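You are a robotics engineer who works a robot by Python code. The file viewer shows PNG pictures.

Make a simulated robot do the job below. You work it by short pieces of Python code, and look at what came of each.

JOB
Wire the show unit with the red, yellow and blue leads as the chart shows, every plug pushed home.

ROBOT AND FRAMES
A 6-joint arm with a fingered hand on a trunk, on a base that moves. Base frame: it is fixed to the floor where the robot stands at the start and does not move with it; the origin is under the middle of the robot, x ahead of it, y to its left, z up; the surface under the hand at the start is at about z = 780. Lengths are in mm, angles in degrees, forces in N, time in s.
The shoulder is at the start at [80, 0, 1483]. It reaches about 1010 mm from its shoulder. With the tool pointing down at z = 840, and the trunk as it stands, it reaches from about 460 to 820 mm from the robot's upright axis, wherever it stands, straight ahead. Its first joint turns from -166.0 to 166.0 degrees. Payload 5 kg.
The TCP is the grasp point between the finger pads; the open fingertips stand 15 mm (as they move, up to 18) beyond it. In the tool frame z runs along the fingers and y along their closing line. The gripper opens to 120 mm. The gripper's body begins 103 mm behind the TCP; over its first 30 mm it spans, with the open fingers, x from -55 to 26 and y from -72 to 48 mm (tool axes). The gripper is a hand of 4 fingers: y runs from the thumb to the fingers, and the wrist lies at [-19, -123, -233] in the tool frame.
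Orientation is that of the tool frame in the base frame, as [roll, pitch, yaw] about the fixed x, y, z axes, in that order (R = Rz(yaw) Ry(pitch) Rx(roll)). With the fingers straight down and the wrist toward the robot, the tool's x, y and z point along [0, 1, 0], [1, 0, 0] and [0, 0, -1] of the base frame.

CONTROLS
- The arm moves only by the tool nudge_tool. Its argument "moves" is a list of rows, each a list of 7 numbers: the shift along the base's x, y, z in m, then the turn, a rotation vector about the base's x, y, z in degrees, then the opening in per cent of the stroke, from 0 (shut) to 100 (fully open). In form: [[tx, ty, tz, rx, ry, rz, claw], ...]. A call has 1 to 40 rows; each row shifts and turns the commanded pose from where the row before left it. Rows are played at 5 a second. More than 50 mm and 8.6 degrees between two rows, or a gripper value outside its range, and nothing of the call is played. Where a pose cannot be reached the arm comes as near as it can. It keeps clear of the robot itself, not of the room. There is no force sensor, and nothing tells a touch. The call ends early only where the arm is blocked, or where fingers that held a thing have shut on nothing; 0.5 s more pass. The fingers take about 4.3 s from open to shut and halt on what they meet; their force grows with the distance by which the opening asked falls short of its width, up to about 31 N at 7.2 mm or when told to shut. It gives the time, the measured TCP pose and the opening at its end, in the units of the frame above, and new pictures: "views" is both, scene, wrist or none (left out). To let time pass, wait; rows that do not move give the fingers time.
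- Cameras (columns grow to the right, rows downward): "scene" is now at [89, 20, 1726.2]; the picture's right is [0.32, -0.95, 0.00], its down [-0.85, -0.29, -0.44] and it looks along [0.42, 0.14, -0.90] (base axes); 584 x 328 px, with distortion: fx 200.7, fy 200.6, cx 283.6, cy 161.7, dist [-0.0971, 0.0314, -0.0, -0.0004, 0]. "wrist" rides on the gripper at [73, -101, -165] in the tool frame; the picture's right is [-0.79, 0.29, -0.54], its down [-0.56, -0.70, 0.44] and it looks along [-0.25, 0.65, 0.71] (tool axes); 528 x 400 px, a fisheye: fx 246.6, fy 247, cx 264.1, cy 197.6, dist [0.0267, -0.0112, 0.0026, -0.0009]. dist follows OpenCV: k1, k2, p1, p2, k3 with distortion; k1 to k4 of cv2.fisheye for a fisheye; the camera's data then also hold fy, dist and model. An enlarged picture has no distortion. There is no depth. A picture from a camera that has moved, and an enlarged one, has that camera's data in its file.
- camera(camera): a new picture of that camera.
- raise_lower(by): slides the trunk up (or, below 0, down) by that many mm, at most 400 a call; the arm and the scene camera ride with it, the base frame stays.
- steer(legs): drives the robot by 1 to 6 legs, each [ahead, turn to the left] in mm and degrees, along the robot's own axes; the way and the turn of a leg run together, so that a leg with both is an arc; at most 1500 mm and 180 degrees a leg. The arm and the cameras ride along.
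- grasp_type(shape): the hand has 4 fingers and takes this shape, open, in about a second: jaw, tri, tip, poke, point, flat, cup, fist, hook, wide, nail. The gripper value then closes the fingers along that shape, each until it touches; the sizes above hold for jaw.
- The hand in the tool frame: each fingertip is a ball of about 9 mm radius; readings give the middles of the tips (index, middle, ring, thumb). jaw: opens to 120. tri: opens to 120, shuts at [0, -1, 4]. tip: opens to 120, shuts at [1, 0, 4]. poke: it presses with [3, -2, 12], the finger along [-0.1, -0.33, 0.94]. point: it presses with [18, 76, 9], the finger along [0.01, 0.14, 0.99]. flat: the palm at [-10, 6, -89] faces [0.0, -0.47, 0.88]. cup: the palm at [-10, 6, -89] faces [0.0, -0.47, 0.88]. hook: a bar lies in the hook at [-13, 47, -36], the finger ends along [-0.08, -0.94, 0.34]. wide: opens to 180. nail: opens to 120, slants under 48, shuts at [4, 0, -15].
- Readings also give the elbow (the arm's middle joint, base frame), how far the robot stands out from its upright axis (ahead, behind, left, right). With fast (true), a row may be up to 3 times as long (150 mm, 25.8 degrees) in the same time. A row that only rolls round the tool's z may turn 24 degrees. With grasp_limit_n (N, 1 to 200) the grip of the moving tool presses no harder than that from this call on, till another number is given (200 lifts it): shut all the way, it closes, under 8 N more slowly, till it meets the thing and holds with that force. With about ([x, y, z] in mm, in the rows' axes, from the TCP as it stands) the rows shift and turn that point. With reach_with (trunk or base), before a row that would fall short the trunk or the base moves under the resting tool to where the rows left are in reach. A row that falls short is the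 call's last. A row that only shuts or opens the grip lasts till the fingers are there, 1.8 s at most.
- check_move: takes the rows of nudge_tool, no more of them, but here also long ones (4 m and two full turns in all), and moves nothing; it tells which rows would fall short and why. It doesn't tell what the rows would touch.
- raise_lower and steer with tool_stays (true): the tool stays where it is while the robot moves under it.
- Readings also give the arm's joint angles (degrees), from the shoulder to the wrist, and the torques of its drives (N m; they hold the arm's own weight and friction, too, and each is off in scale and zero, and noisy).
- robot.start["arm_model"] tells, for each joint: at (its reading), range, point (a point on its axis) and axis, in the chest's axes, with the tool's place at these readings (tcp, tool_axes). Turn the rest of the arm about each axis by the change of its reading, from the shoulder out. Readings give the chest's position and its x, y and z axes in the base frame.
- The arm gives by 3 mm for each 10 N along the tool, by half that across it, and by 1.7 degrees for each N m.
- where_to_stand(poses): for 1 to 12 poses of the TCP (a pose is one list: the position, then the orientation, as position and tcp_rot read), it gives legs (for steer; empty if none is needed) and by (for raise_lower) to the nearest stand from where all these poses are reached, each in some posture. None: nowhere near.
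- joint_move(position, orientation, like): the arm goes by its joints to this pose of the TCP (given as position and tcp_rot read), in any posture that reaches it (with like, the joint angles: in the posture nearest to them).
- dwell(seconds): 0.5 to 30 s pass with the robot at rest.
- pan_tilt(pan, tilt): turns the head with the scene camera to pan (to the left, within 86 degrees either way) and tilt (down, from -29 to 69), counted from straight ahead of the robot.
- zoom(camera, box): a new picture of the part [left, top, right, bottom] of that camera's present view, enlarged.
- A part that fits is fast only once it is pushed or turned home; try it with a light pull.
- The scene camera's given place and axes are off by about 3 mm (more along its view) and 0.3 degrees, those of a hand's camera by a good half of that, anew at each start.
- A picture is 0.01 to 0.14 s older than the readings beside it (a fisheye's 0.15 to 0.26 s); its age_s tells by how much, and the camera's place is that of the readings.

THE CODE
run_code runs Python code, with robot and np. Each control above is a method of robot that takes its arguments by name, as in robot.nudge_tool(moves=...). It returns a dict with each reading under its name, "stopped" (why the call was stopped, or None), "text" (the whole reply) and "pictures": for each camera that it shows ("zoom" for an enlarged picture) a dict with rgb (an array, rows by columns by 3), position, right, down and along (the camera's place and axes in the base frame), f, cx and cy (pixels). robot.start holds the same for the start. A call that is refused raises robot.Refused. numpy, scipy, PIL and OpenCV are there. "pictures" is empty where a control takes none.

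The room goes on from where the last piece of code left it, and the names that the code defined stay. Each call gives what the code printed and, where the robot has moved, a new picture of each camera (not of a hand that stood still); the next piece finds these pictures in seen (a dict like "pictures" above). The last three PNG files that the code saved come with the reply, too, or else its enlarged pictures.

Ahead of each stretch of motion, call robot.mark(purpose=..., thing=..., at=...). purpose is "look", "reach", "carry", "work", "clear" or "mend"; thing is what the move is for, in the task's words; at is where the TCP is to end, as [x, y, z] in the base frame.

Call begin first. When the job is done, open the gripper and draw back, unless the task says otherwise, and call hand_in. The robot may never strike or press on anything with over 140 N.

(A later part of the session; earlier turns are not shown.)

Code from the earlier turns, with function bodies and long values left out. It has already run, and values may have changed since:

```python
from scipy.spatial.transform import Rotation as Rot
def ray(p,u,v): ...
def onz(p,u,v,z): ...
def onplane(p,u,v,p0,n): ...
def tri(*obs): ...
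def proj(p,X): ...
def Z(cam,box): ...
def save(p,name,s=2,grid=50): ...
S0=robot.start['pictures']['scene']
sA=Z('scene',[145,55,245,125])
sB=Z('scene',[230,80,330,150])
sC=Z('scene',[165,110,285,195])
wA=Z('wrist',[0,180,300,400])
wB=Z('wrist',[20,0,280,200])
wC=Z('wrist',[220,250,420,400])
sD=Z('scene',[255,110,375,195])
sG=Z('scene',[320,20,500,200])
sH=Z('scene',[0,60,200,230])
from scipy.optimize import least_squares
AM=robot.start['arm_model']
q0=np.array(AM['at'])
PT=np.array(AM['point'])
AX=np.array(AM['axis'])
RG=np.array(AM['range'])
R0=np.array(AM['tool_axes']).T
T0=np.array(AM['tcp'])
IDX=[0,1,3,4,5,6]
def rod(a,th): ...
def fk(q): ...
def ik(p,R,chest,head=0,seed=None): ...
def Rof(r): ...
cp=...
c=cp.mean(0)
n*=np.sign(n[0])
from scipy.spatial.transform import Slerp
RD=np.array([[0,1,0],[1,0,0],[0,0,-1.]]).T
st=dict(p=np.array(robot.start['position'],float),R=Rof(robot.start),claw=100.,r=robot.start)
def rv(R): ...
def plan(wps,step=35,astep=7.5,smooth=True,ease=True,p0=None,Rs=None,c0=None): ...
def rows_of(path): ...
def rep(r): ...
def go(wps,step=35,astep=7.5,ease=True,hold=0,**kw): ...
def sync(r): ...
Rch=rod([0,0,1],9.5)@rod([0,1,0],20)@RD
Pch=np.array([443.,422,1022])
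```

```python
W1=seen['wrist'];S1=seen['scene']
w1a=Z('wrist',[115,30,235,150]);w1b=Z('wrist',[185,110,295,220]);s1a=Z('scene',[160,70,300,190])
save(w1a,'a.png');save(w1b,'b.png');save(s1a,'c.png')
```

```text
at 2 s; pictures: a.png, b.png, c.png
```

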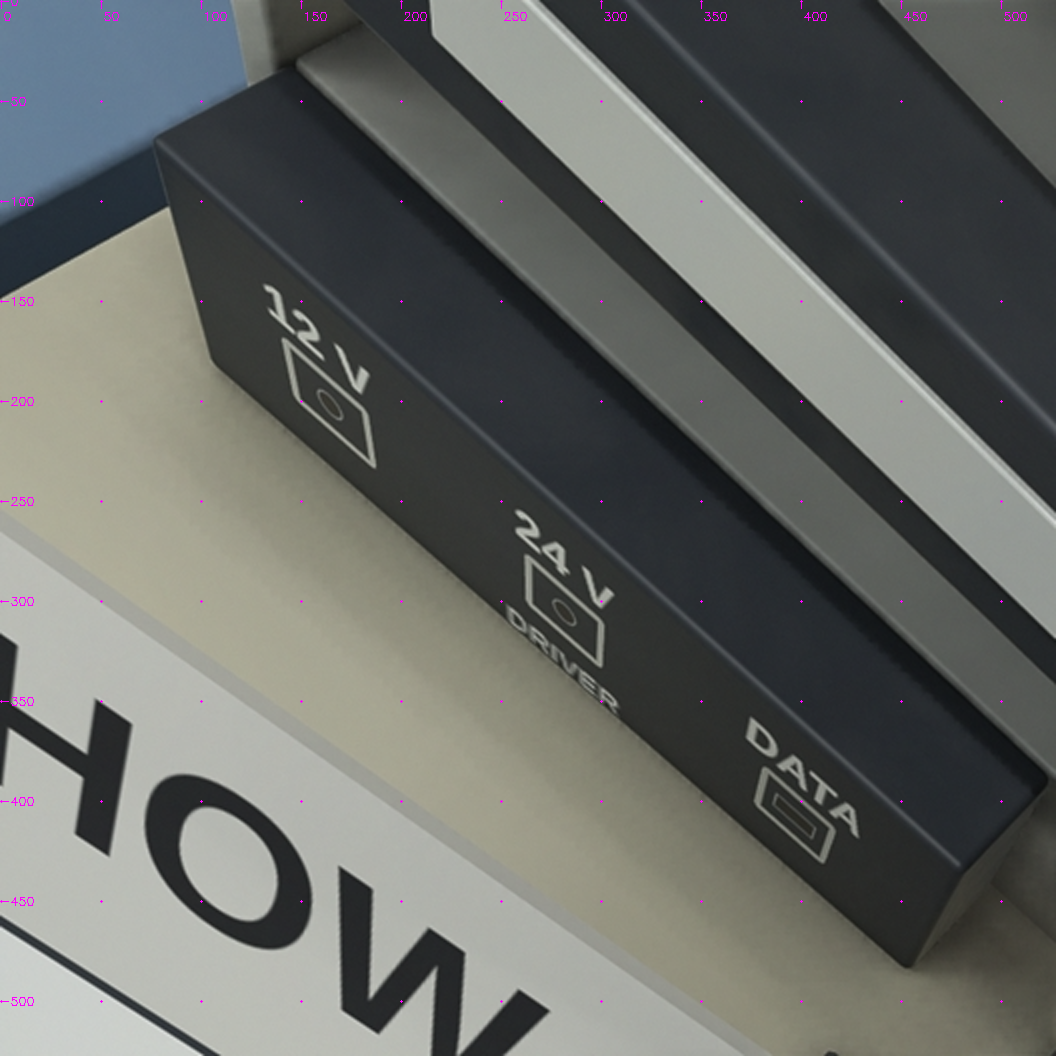

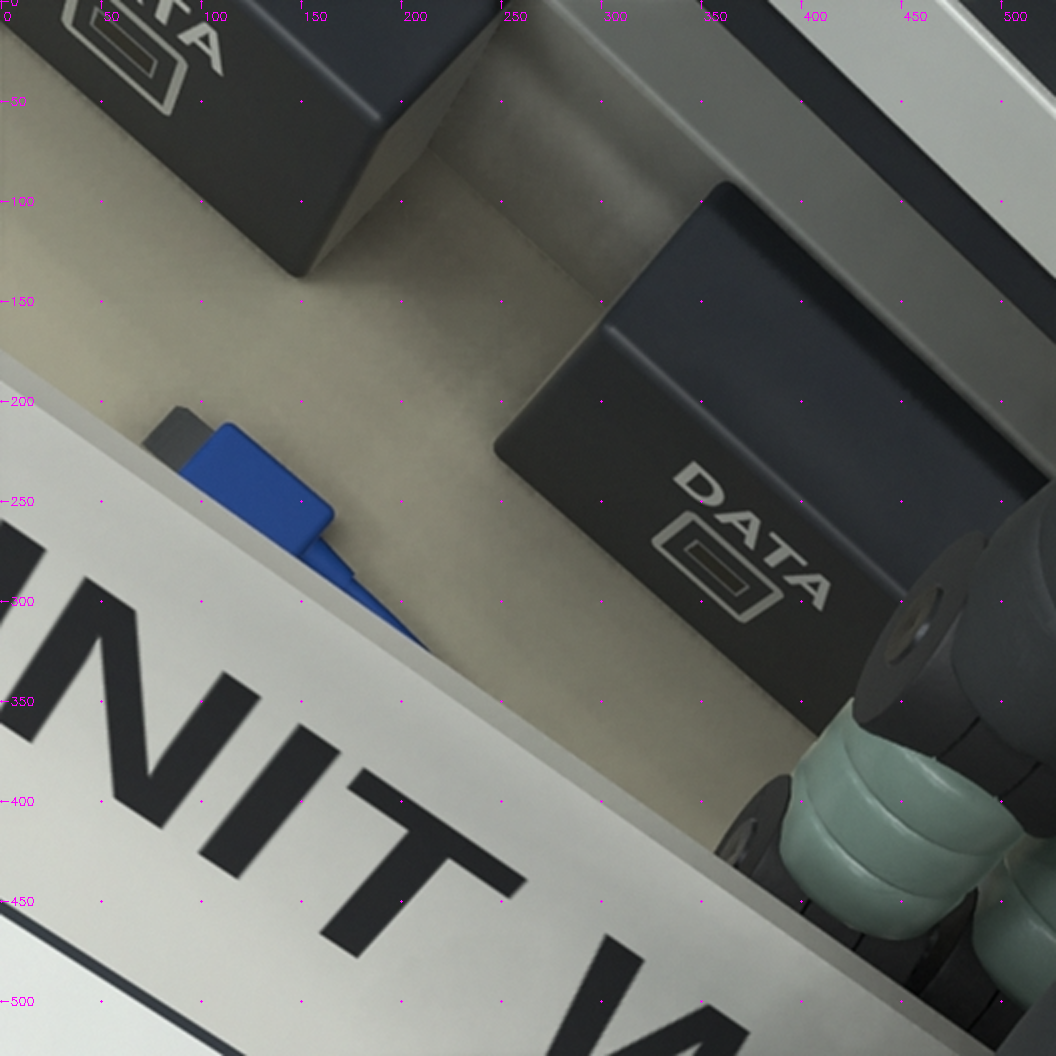

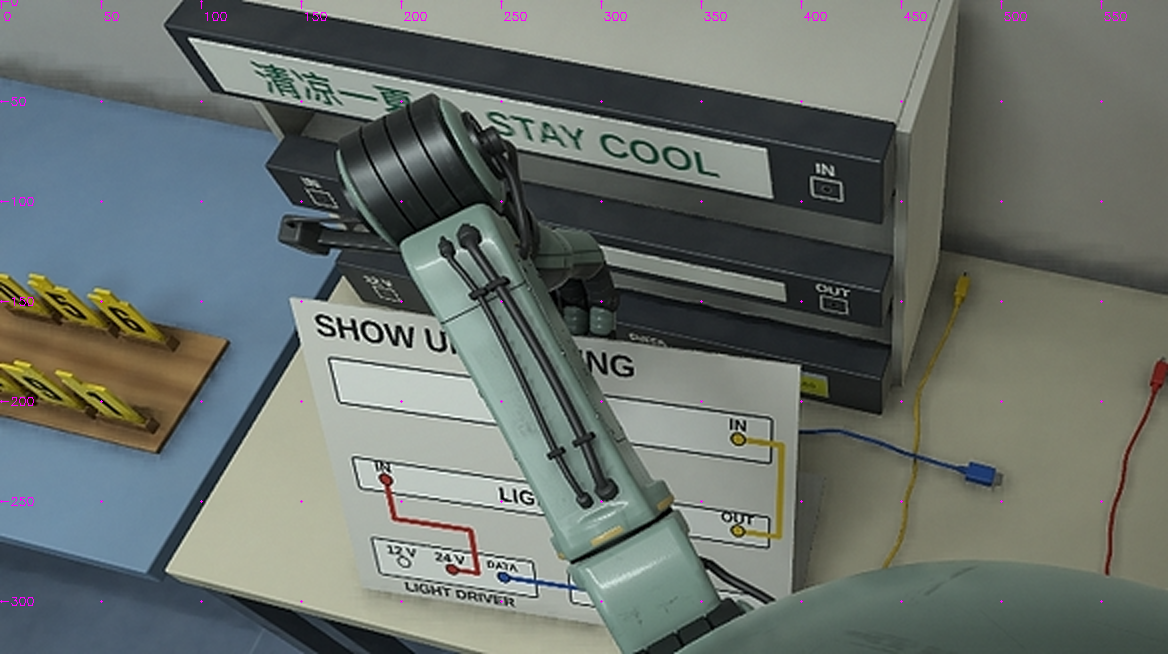

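```python
print('12V',tri((w1a,164.5,202),(s1a,193,147.5)))
print('drvTL',tri((w1a,77,70),(sA,244,288)))
print('DATA label',tri((w1b,376,268),(sB,106,238)))
print('blue2',onz(w1b,125,247,790))
for tilt in (5,10,15,20):
  for x in (505,580,660):
    R=rod([0,0,1],95)@rod([0,1,0],tilt)@RD
    print(tilt,x,[ (o[0][5].round(),o[1].round()) for z in (1022,1060) for o in ik([x,-165,z],R,[0,0,1558],seed=[10,30,0,80,20,-90,-100])])
```

```text
12V (array([609.1, 786.7, 762.2]), array([1.7, 1.7]))
drvTL (array([680.6, 947.6, 672.4]), array([1.5, 1.5]))
DATA label (array([609.8, 449. , 828.4]), array([0.8, 0.8]))
blue2 [558.5 524.  790. ]
5 505 [(np.float64(-115.0), np.float64(38.0)), (np.float64(-115.0), np.float64(58.0))]
5 580 [(np.float64(-115.0), np.float64(6.0)), (np.float64(-115.0), np.float64(29.0))]
5 660 [(np.float64(-104.0), np.float64(0.0)), (np.float64(-110.0), np.float64(0.0))]
10 505 [(np.float64(-115.0), np.float64(33.0)), (np.float64(-115.0), np.float64(54.0))]
10 580 [(np.float64(-115.0), np.float64(4.0)), (np.float64(-115.0), np.float64(27.0))]
10 660 [(np.float64(-105.0), np.float64(0.0)), (np.float64(-110.0), np.float64(0.0))]
15 505 [(np.float64(-115.0), np.float64(28.0)), (np.float64(-115.0), np.float64(49.0))]
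15 580 [(np.float64(-115.0), np.float64(1.0)), (np.float64(-115.0), np.float64(25.0))]
15 660 [(np.float64(-105.0), np.float64(0.0)), (np.float64(-110.0), np.float64(0.0))]
20 505 [(np.float64(-115.0), np.float64(23.0)), (np.float64(-115.0), np.float64(44.0))]
20 580 [(np.float64(-114.0), np.float64(0.0)), (np.float64(-115.0), np.float64(21.0))]
20 660 [(np.float64(-105.0), np.float64(0.0)), (np.float64(-110.0), np.float64(0.0))]
at 2 s; pictures: none, as the robot has not moved
```

```python
robot.mark(purpose='reach',thing='chart, which stands in front of the sockets',at=Pch.tolist())
r=robot.nudge_tool(moves=[[0,0,0,0,0,0,0],[0,0,0,0,0,0,0]],grasp_limit_n=15);st['claw']=0;rep(r)
s2a=Z('scene',[160,70,300,190]);W2=robot.camera(camera='wrist')['pictures']['wrist']
save(s2a,'a.png');save(W2,'b.png')
```

```text
t 5.0 stop None pos [441.6, 419.8, 1020.4] err [-1.4 -2.2 -1.6] rerr [-0.   0.   0.2] open 0.8
 q [-50.2, 25.2, 0.0, 97.4, -11.5, -109.1, 35.5] tq [0.67, 22.68, -1.27, 9.15, -0.15, 1.0, -0.27]
 tips [[8.1, 12.5, 4.7], [-13.7, 12.0, 5.1], [-35.4, 12.9, 0.4], [0.8, -5.3, 3.6]] chest [-0.8, 0.2, 1482.5] base [1.7, -1.5, -0.0]
at 5 s; pictures: scene, wrist, a.png, b.png
```

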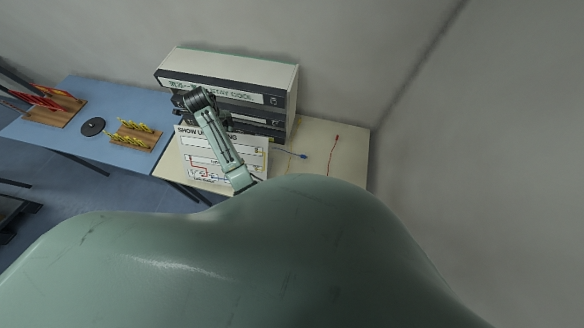

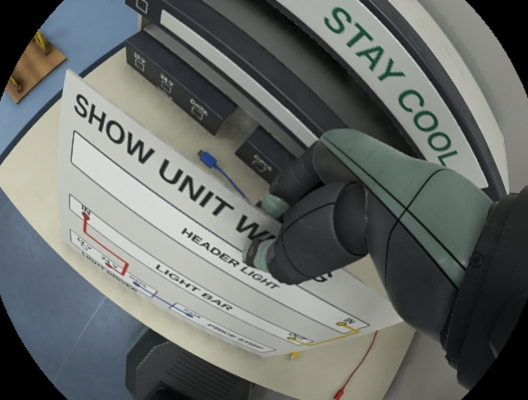

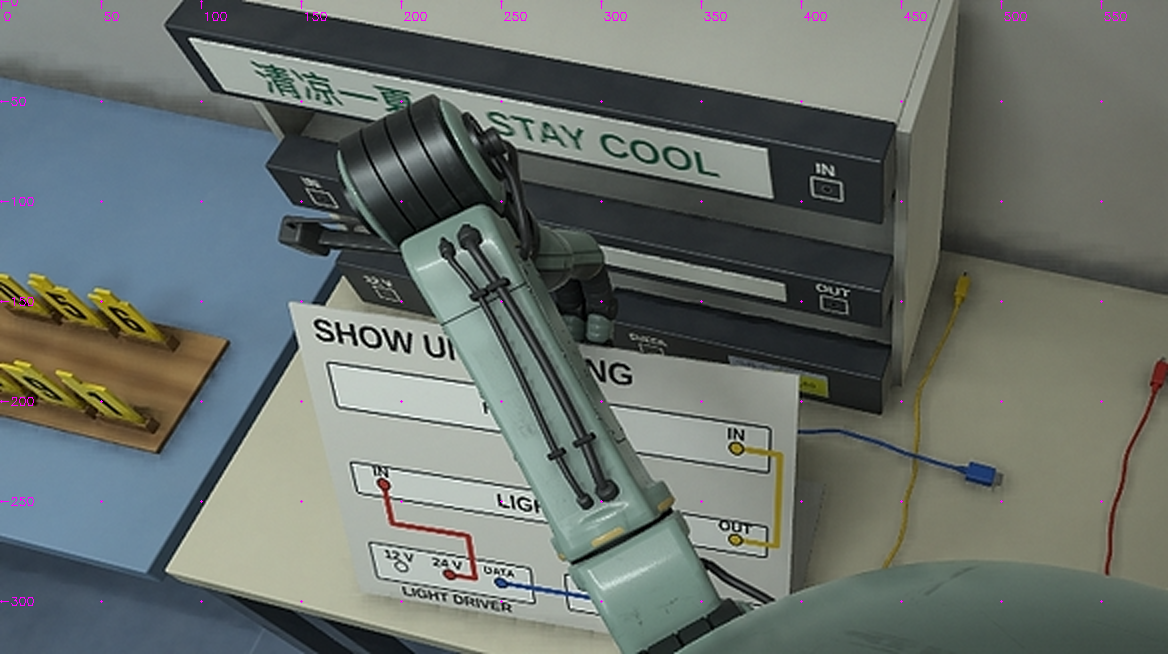

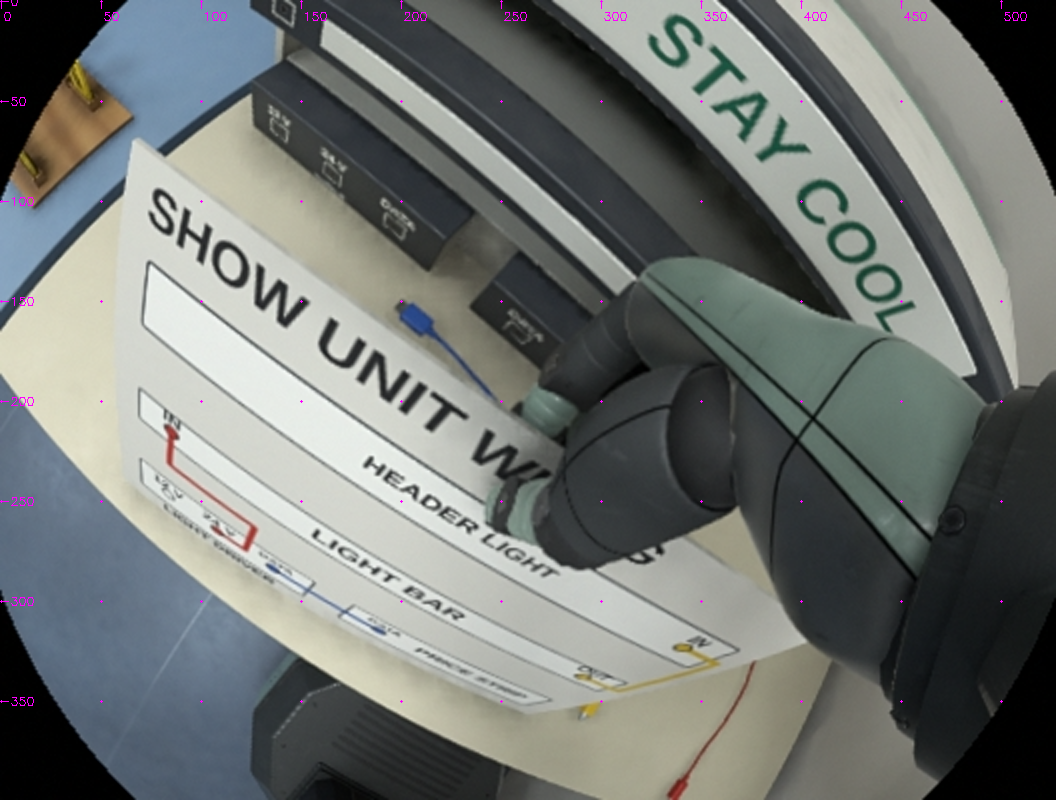

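```python
robot.mark(purpose='carry',thing='chart, set aside while wiring',at=[505,-165,1022])
r=robot.raise_lower(by=35); st['p']=st['p']+[0,0,35]; rep(r)
s3a=Z('scene',[160,70,300,190]);W3=robot.camera(camera='wrist')['pictures']['wrist']
save(s3a,'a.png');save(W3,'b.png')
```

```text
t 6.0 stop None pos [442.7, 422.1, 1054.3] err [-0.3  0.1 -2.7] rerr [-0.1 -0.   0.2] open 0.4
 q [-50.1, 25.2, 0.0, 97.4, -11.6, -109.1, 35.5] tq [0.5, 23.23, -1.45, 10.05, -0.17, 0.81, -0.33]
 tips [[6.8, 12.1, 4.7], [-14.0, 11.6, 5.7], [-36.1, 11.5, -0.5], [0.1, -6.7, 2.5]] chest [0.6, 0.8, 1517.4] base [1.7, -1.5, -0.0]
at 6 s; pictures: scene, wrist, a.png, b.png
```

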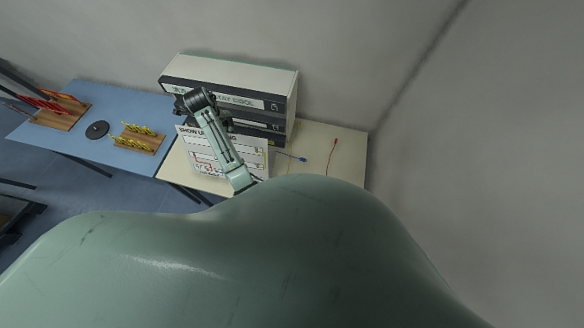

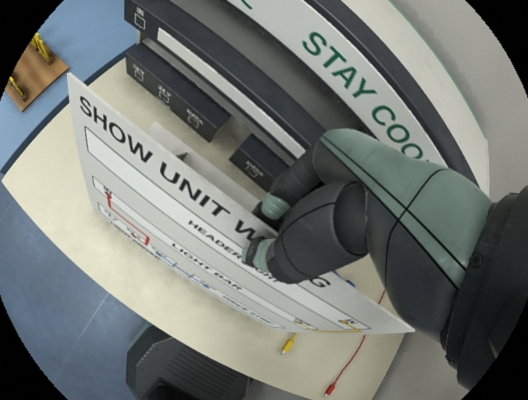

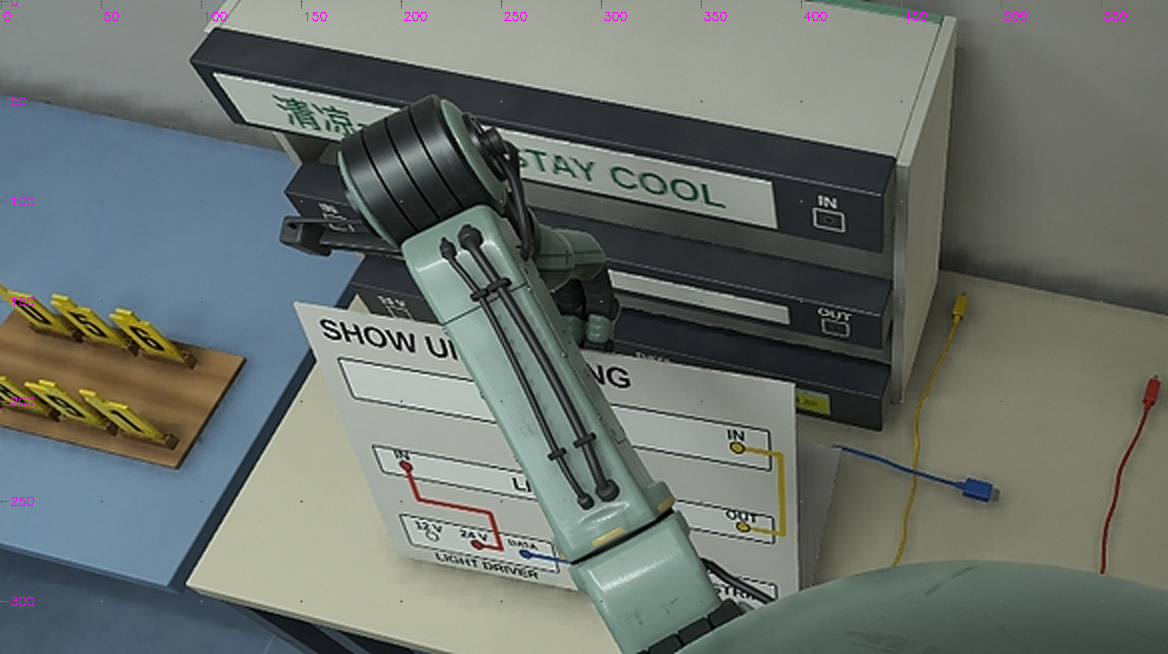

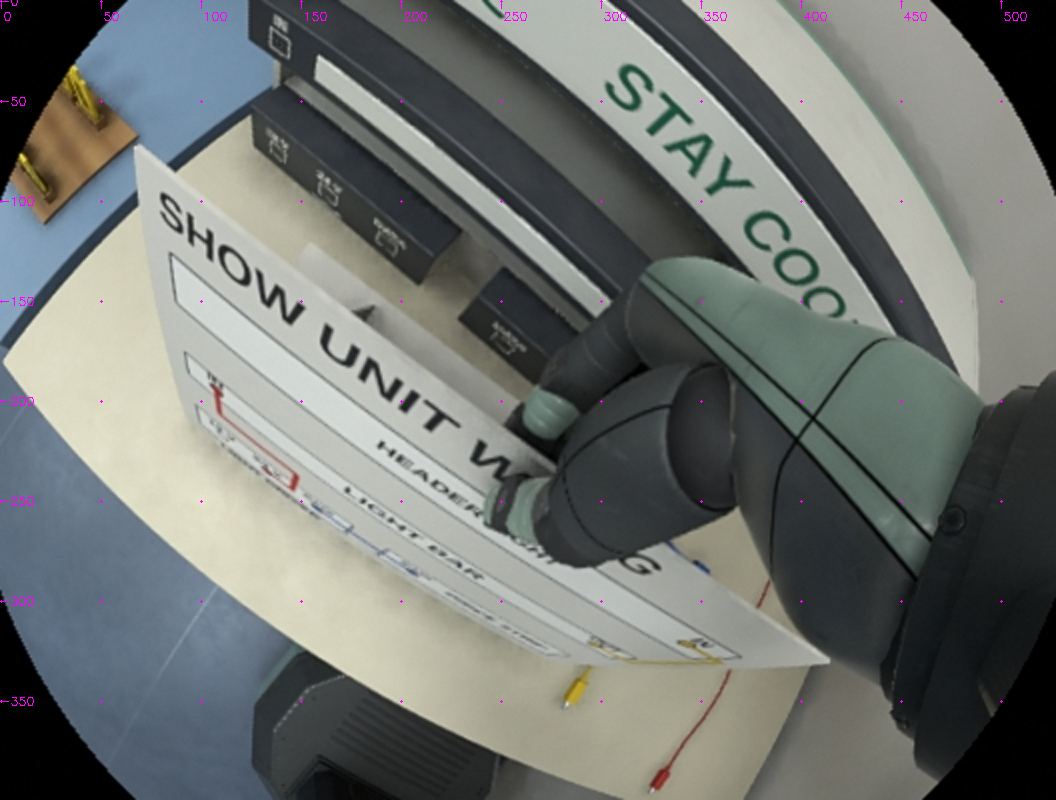

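```python
print('TL',tri((s3a,147,151),(W3,67.5,72)))
print('TR',tri((s3a,397,191.5),(W3,414,331)))
print('BL',tri((s3a,198,277),(W3,95,218)))
print('redIN',tri((s3a,202.5,233),(W3,108,194)))
print('OUT',tri((s3a,371.5,263),(W3,300,326)))
print('yIN',tri((s3a,369,223.5),(W3,343,326)))
print('24',tri((s3a,238.5,272),(W3,133,237)))
print('footR',[onz(s3a,420,223,z) for z in (820,840,860)],'footL',[onz(W3,155,120,z) for z in (820,840,860)])
```

```text
TL (array([ 426.9,  631.5, 1078.6]), array([1.5, 1.5]))
TR (array([ 476.1,  218.5, 1089.1]), array([0.8, 0.8]))
BL (array([336.4, 608.3, 788.6]), array([10.2, 10.2]))
redIN (array([388.4, 586.3, 895.1]), array([4.1, 4.1]))
OUT (array([420.6, 254.5, 930.6]), array([4.8, 4.8]))
yIN (array([ 446.1,  260.9, 1018.2]), array([0.3, 0.3]))
24 (array([364.8, 528.5, 810.3]), array([6.4, 6.4]))
footR [array([575.6, 225.8, 820. ]), array([565.3, 221.4, 840. ]), array([554.9, 217.1, 860. ])] footL [array([542.8, 647.1, 820. ]), array([535.8, 639.4, 840. ]), array([528.7, 631.8, 860. ])]
at 6 s; pictures: none, as the robot has not moved
```

```python
r=robot.raise_lower(by=38); st['p']=st['p']+[0,0,38]; rep(r)
r=robot.steer(legs=[[-190,0]],tool_stays=True); rep(r); print(r['text'])
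s4a=Z('scene',[170,60,310,180]);W4=robot.camera(camera='wrist')['pictures']['wrist']
save(s4a,'a.png');save(W4,'b.png')
```

```text
t 7.2 stop None pos [442.7, 421.0, 1091.7] err [-0.3 -1.  -3.3] rerr [-0.1 -0.   0.2] open 3.0
 q [-50.1, 25.1, 0.0, 97.5, -11.6, -109.1, 35.5] tq [0.48, 23.47, -1.59, 10.02, -0.25, 0.81, -0.32]
 tips [[6.8, 12.1, 4.7], [-14.1, 10.9, 4.0], [-36.1, 11.5, -0.5], [0.6, -5.6, 3.0]] chest [-0.2, 0.7, 1555.5] base [1.7, -1.5, -0.0]
t 11.6 stop None pos [442.9, 420.4, 1093.3] err [-0.1 -1.6 -1.7] rerr [-0.   0.  -0.1] open 0.9
 q [-37.3, 45.4, 0.0, 60.9, -7.8, -91.0, 26.5] tq [0.31, 30.43, -1.33, 11.2, -0.12, 0.94, -0.22]
 tips [[7.8, 10.5, 4.4], [-13.7, 10.8, 5.0], [-36.1, 11.5, -0.5], [0.1, -6.5, 2.4]] chest [-192.0, 1.5, 1555.3] base [-193.6, 2.1, 0.2]
clock: 11.6
position: [442.9, 420.4, 1093.3]
tcp_rot: [-160.0, 0.0, 99.4]
opening: 0.9
shape: jaw
fingertips: [[7.8, 10.5, 4.4], [-13.7, 10.8, 5.0], [-36.1, 11.5, -0.5], [0.1, -6.5, 2.4]]
joint angles: [-37.3, 45.4, 0.0, 60.9, -7.8, -91.0, 26.5]
joint torques: [0.31, 30.43, -1.33, 11.2, -0.12, 0.94, -0.22]
elbow: [141.1, 192.2, 1296.7]
trunk travel left (down, up): [-835.0, 5.0]
robot x, y, heading: [-193.6, 2.1, 0.2]
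stands out: [720.0, 296.0, 504.0, 338.0]
chest position: [-192.0, 1.5, 1555.3]
chest axes: [[1.0, -0.0015, -0.0004], [0.0015, 1.0, -0.0003], [0.0004, 0.0003, 1.0]]
head pan, tilt: [18.6, 63.8]
at 12 s; pictures: scene, wrist, a.png, b.png
```

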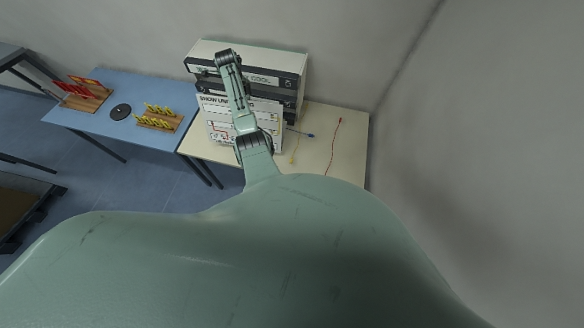

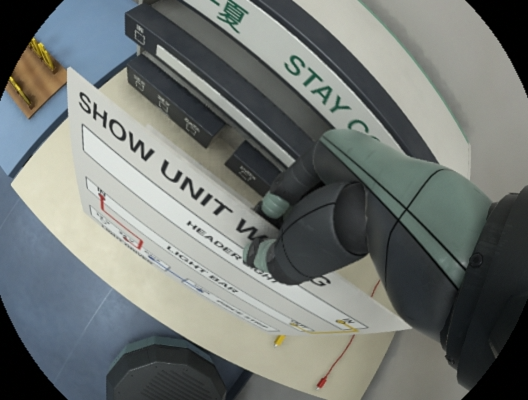

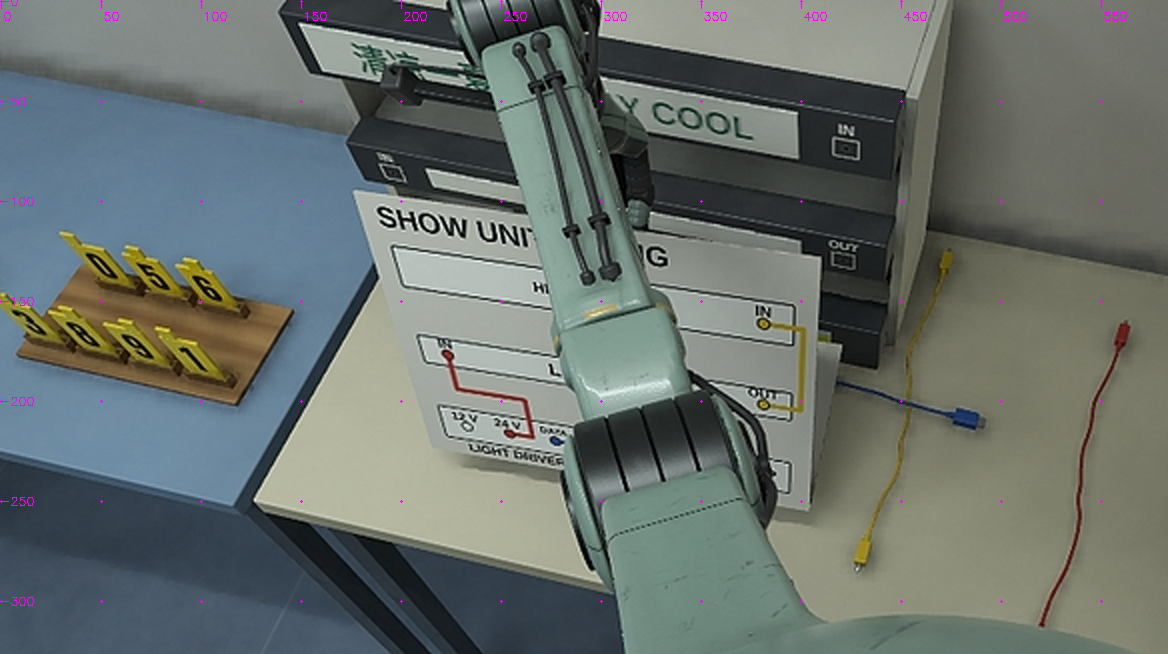

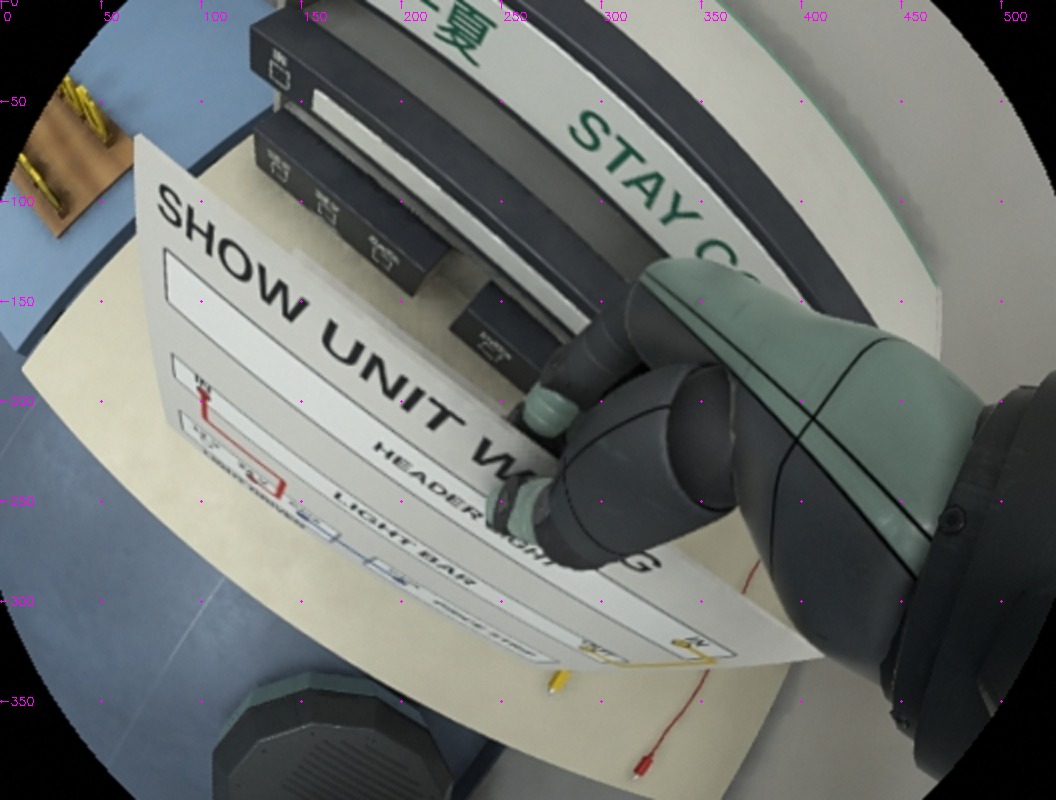

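```python
S4=seen['scene']
s4b=Z('scene',[270,90,390,185]); s4c=Z('scene',[340,0,460,130]); save(s4b,'a.png');save(s4c,'b.png')
for p,u,v in [(sG,300,95),(sG,240,176),(sG,360,12)]:
    o,d=ray(p,u,v); print(o,np.degrees(np.arctan2(d[1],d[0])))
print('TL',tri((s4a,177,95),(W4,67.5,67)))
print('TR',tri((s4a,410,128),(W4,412,328)))
print('BL',tri((s4a,218,224),(W4,83,210)))
print('BR',tri((s4a,404,255),(W4,274,335)))
print('hdrIN',tri((s4a,423,74.5),(sB,263.5,107),(s3a,414.5,110)))
print('LBOUT',tri((s4a,421.5,130.5),(sB,269.5,208.5),(s3a,417.5,164)))
print('LBIN',tri((s4a,196.5,86.5),(sA,233,235),(wB,201,266)))
```

```text
[  89.    20.  1726.2] -20.07711598611511
[  89.    20.  1726.2] -19.807971795369337
[  89.    20.  1726.2] -20.102576173987245
TL (array([ 428.3,  640.4, 1112.4]), array([2.7, 2.7]))
TR (array([ 476.2,  218.2, 1123.4]), array([0.5, 0.5]))
BL (array([338. , 622.8, 826.4]), array([6.4, 6.4]))
BR (array([387.9, 201.6, 844.6]), array([1., 1.]))
hdrIN (array([ 626.5,  243.8, 1099.6]), array([0.3, 0.3, 0.1]))
LBOUT (array([626.1, 244. , 951.1]), array([0.4, 0.2, 0.2]))
LBIN (array([574. , 736.5, 971.6]), array([2.8, 1.6, 1.6]))
at 12 s; pictures: a.png, b.png
```

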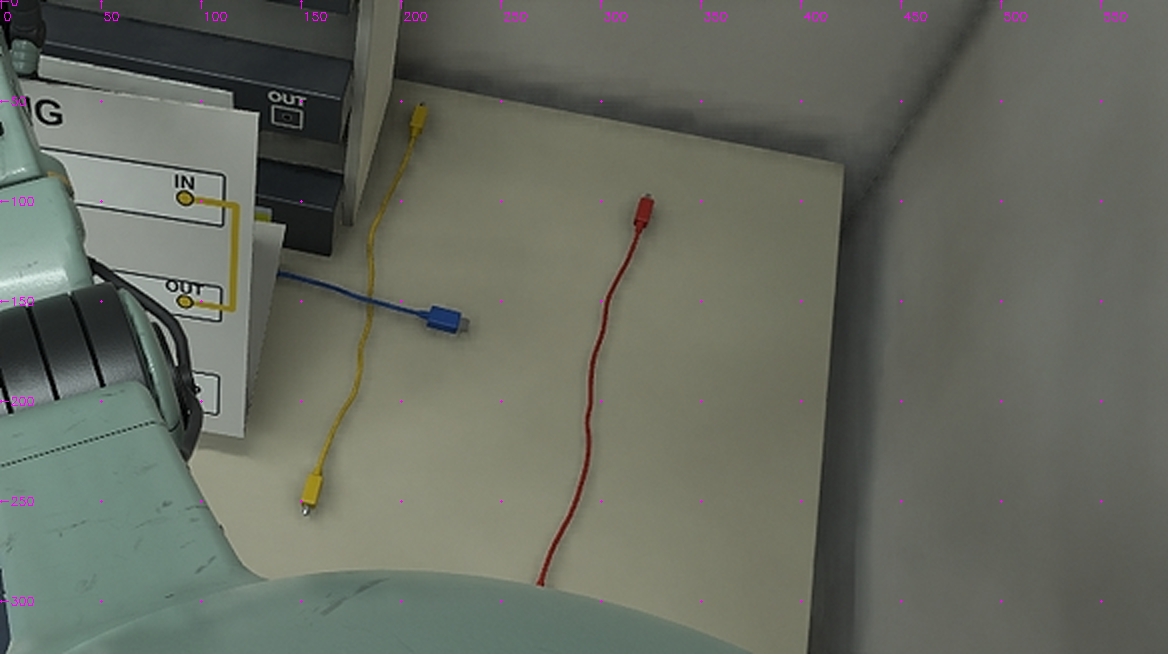

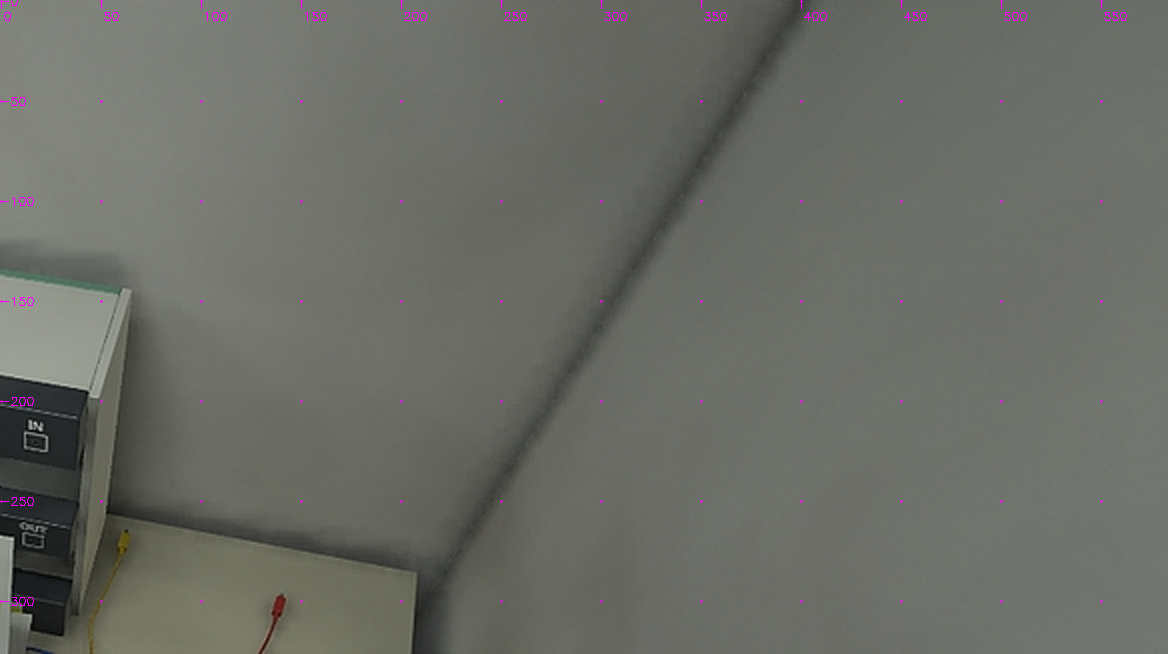

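```python
for p,u,v in [(s4c,398,3),(s4c,307,150),(s4c,240,260)]:
    o,d=ray(p,u,v); az=np.arctan2(d[1],d[0]); 
    t1=np.tan(np.radians(-20.0));t2=np.tan(az);x=(o[1]-20+t1*89-t2*o[0])/(t1-t2);print(o,np.degrees(az),x,20+t1*(x-89))
print('tabFR',tri((s4b,422,82),(sD,501,74)))
print('edge',onz(s4b,422,82,780),onz(s4b,403,326,780))
print('red',[onz(s4b,u,v,783) for u,v in [(322,106),(304,150),(295,190),(292,240),(271,290)]])
print('redplug',tri((s4b,322.5,106),(sD,373,107)),'blue',tri((s4b,222,160),(sD,243.5,179.5)),'ynear',tri((s4b,155.5,245),(wC,126,292)))
print('footR',onz(s4b,143,112,875))
```

```text
[-102.7   20.4 1798.8] -16.31943376090778 871.8937924824588 -264.95003705539614
[-102.7   20.4 1798.8] -16.408800431867434 895.6561584085827 -273.59883094824664
[-102.7   20.4 1798.8] -16.64989915176182 966.078978805638 -299.2306413858496
tabFR (array([ 909. , -246.4,  760.6]), array([0.4, 0.4]))
edge [ 889.9 -241.   780. ] [ 377.6 -279.8  780. ]
red [array([768.4, -68.6, 783. ]), array([659.1, -57.3, 783. ]), array([570.3, -60. , 783. ]), array([471.2, -76.6, 783. ]), array([369.8, -63.9, 783. ])]
redplug (array([773.1, -69.5, 777.8]), array([0.4, 0.4])) blue (array([593.5,  79.6, 778.5]), array([0.3, 0.3])) ynear (array([388.7, 140.8, 783.9]), array([1.1, 1.1]))
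footR [579.2 227.7 875. ]
at 12 s; pictures: none, as the robot has not moved
```

```python
def Rc(yaw): return rod([0,0,1],yaw)@rod([0,1,0],20)@RD
wps=[([415,300,1090],Rc(9.5)),([410,130,1085],Rc(14)),([425,20,1085],Rc(35)),([460,-70,1082],Rc(65)),([497,-140,1078],Rc(88)),([512,-185,1068],Rc(95.8))]
path=plan(wps,step=24,astep=4)
nU=np.array([np.cos(np.radians(5.5)),np.sin(np.radians(5.5))]);tU=np.array([-nU[1],nU[0]])
def clear(p,R):
    yaw=np.degrees(np.arctan2(-R[0,0],R[1,0]))-2.8;M=rod([0,0,1],yaw)[:2,:2]
    pts=np.array([[a,b] for a in np.linspace(-85,120,8) for b in np.linspace(-220,215,16)])@M.T+p[:2]
    e=pts-[631,197];du=np.hypot(np.maximum(-e@nU,0),np.maximum(-e@tU,0)).min()
    dw=((pts-[910,-280])@np.array([-np.sin(np.radians(4.5)),np.cos(np.radians(4.5))])).min()
    return round(du),round(dw)
print(len(path),[clear(p,R) for p,R,c in path])
ck=robot.check_move(moves=rows_of(path))['text'];print(ck)
if ck.startswith('every') and len(path)<=40:
    robot.mark(purpose='carry',thing='chart, set aside while wiring',at=[510,-156,1021])
    r=go(wps,step=24,astep=4)
    s5=Z('scene',[270,70,400,185]);save(s5,'a.png')
```

```text
35 [(44, 505), (49, 490), (57, 467), (65, 444), (73, 421), (81, 399), (84, 375), (88, 350), (90, 326), (94, 301), (98, 277), (103, 253), (108, 228), (113, 204), (117, 180), (124, 157), (132, 136), (141, 116), (150, 99), (156, 90), (162, 82), (168, 74), (175, 68), (182, 63), (188, 59), (195, 56), (201, 53), (206, 52), (212, 51), (217, 51), (223, 51), (227, 53), (241, 44), (251, 38), (255, 35)]
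every row is in reach
fingertips at the last pose, as now bent (base frame): [[501.0, -179.0, 1059.0], [523.0, -177.0, 1058.0], [545.0, -172.0, 1064.0], [511.0, -193.0, 1066.0]]
t 19.1 stop None pos [510.9, -187.7, 1065.6] err [-1.1 -2.7 -2.4] rerr [0.1 0.1 0.2] open 0.7
 q [18.8, 50.8, 0.0, 45.3, 15.9, -103.2, -112.2] tq [0.59, 30.58, -1.35, 9.63, 0.69, -0.33, -0.31]
 tips [[7.8, 10.5, 4.4], [-13.7, 10.8, 5.0], [-36.1, 11.5, -0.5], [0.1, -6.5, 2.4]] chest [-192.3, 1.0, 1555.4] base [-193.5, 2.1, 0.2]
at 19 s; pictures: scene, wrist, a.png
```

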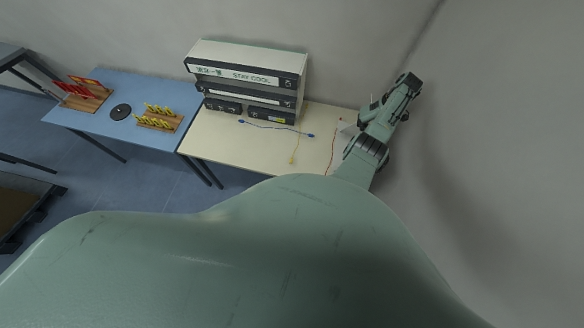

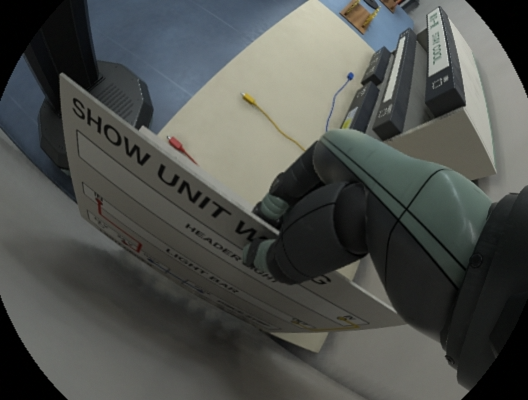

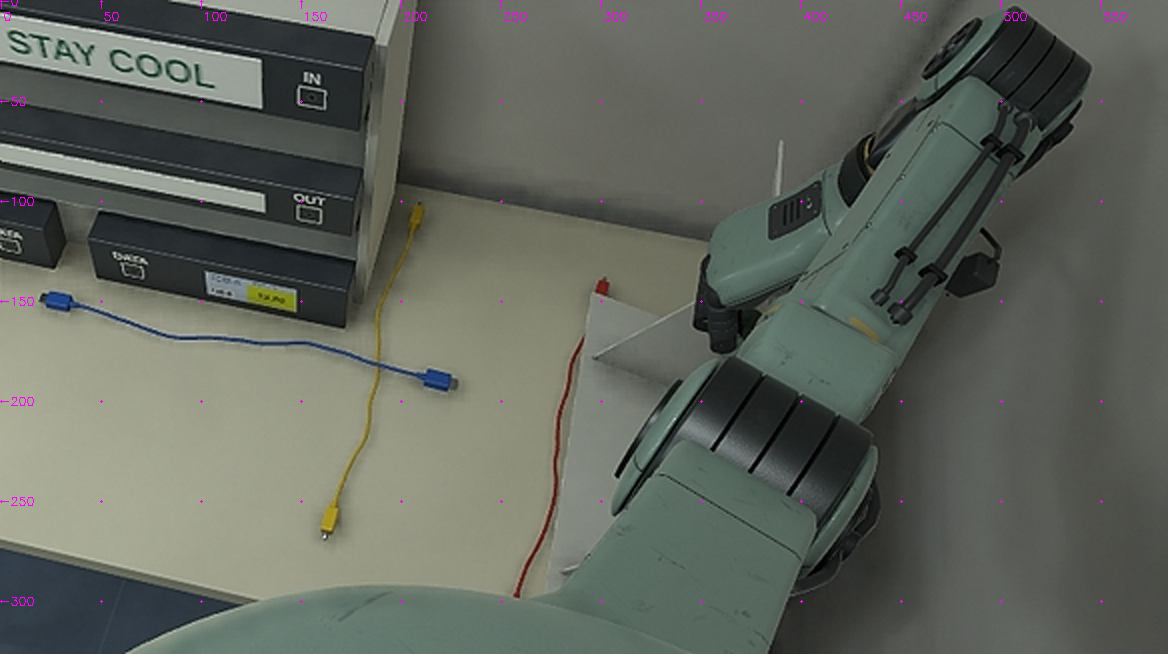

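```python
print(onz(s5,296,146,845),onz(s5,274,292,835))
r=go([([512,-190,1050],Rc(95.8)),([512,-188,1041]),([511,-172,1032]),([510,-157,1023])],step=8,hold=1)
s6=Z('scene',[270,70,400,185]);save(s6,'a.png')
print(onz(s6,296,146,783))
```

```text
[712.3 -53.9 845. ] [364. -85. 835.]
Traceback (most recent call last):
  File "code18", line 3, in <module>
    r=go([([512,-190,1050],Rc(95.8)),([512,-188,1041]),([511,-172,1032]),([510,-157,1023])],step=8,hold=1)
  File "code8", line 27, in go
    path=plan(wps,step,astep,ease=ease);rows=rows_of(path)
  File "code8", line 10, in plan
    L=[max(np.linalg.norm(P[i+1]-P[i])/(wps[i][3] if len(wps[i])>3 else step),np.linalg.norm(rv(RR[i+1]@RR[i].T))/astep,1e-3) for i in range(len(wps))]
                                                                                                ~~~~~~~^~~~~~~~
ValueError: matmul: Input operand 0 does not have enough dimensions (has 0, gufunc core with signature (n?,k),(k,m?)->(n?,m?) requires 1)
at 19 s; pictures: none, as the robot has not moved
```

```python
Rset=Rc(95)
r=go([([514,-203,1050],Rset),([514,-203,1039],Rset),([513,-187,1031],Rset),([512,-171,1023],Rset)],step=8,hold=1)
s6=Z('scene',[270,70,400,185]);save(s6,'a.png')
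```

```text
t 21.7 stop None pos [509.9, -172.6, 1022.2] err [-2.1 -1.6 -0.8] rerr [ 0.  -0.1 -0.1] open 1.3
 q [17.8, 50.1, 0.0, 39.5, 15.8, -96.0, -112.0] tq [1.22, 28.47, -1.92, 8.91, 0.5, -0.33, -0.26]
 tips [[7.8, 10.5, 4.4], [-15.5, 11.8, 4.6], [-35.6, 13.7, -0.9], [-0.6, -5.8, 2.7]] chest [-192.5, 1.3, 1555.4] base [-193.5, 2.1, 0.2]
at 22 s; pictures: scene, wrist, a.png
```

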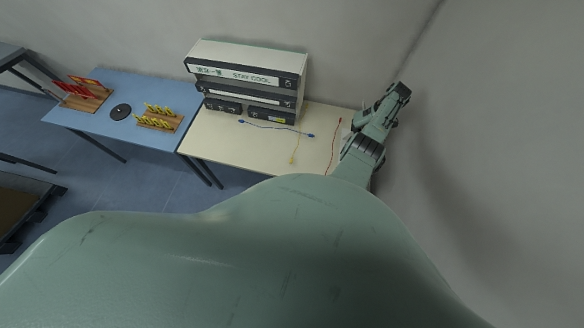

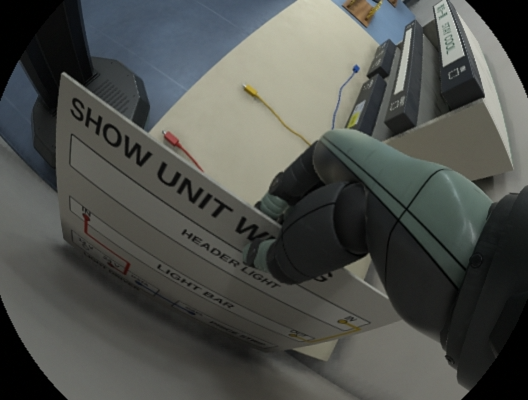

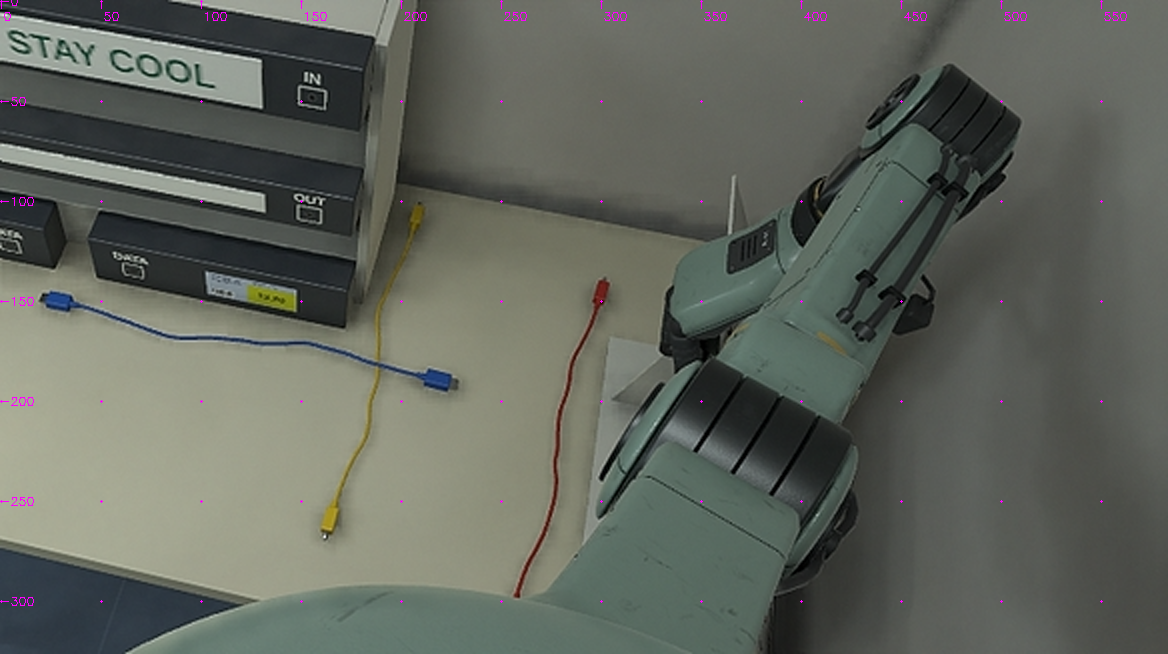

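```python
print(onz(s6,304,168,783),onz(s6,292,270,783),onz(s6,367,88,1056))
W6=seen['wrist'];S6=seen['scene']
uA=Z('scene',[190,72,250,118]);uB=Z('scene',[232,98,318,142]);uC=Z('scene',[260,72,320,112])
w6a=Z('wrist',[320,30,480,140]);w6b=Z('wrist',[150,60,290,170])
save(uA,'a.png');save(uB,'b.png');save(w6a,'c.png')
```

```text
[709.9 -88.2 783. ] [ 449.2 -114.9  783. ] [ 700.7 -132.2 1056. ]
at 22 s; pictures: a.png, b.png, c.png
```

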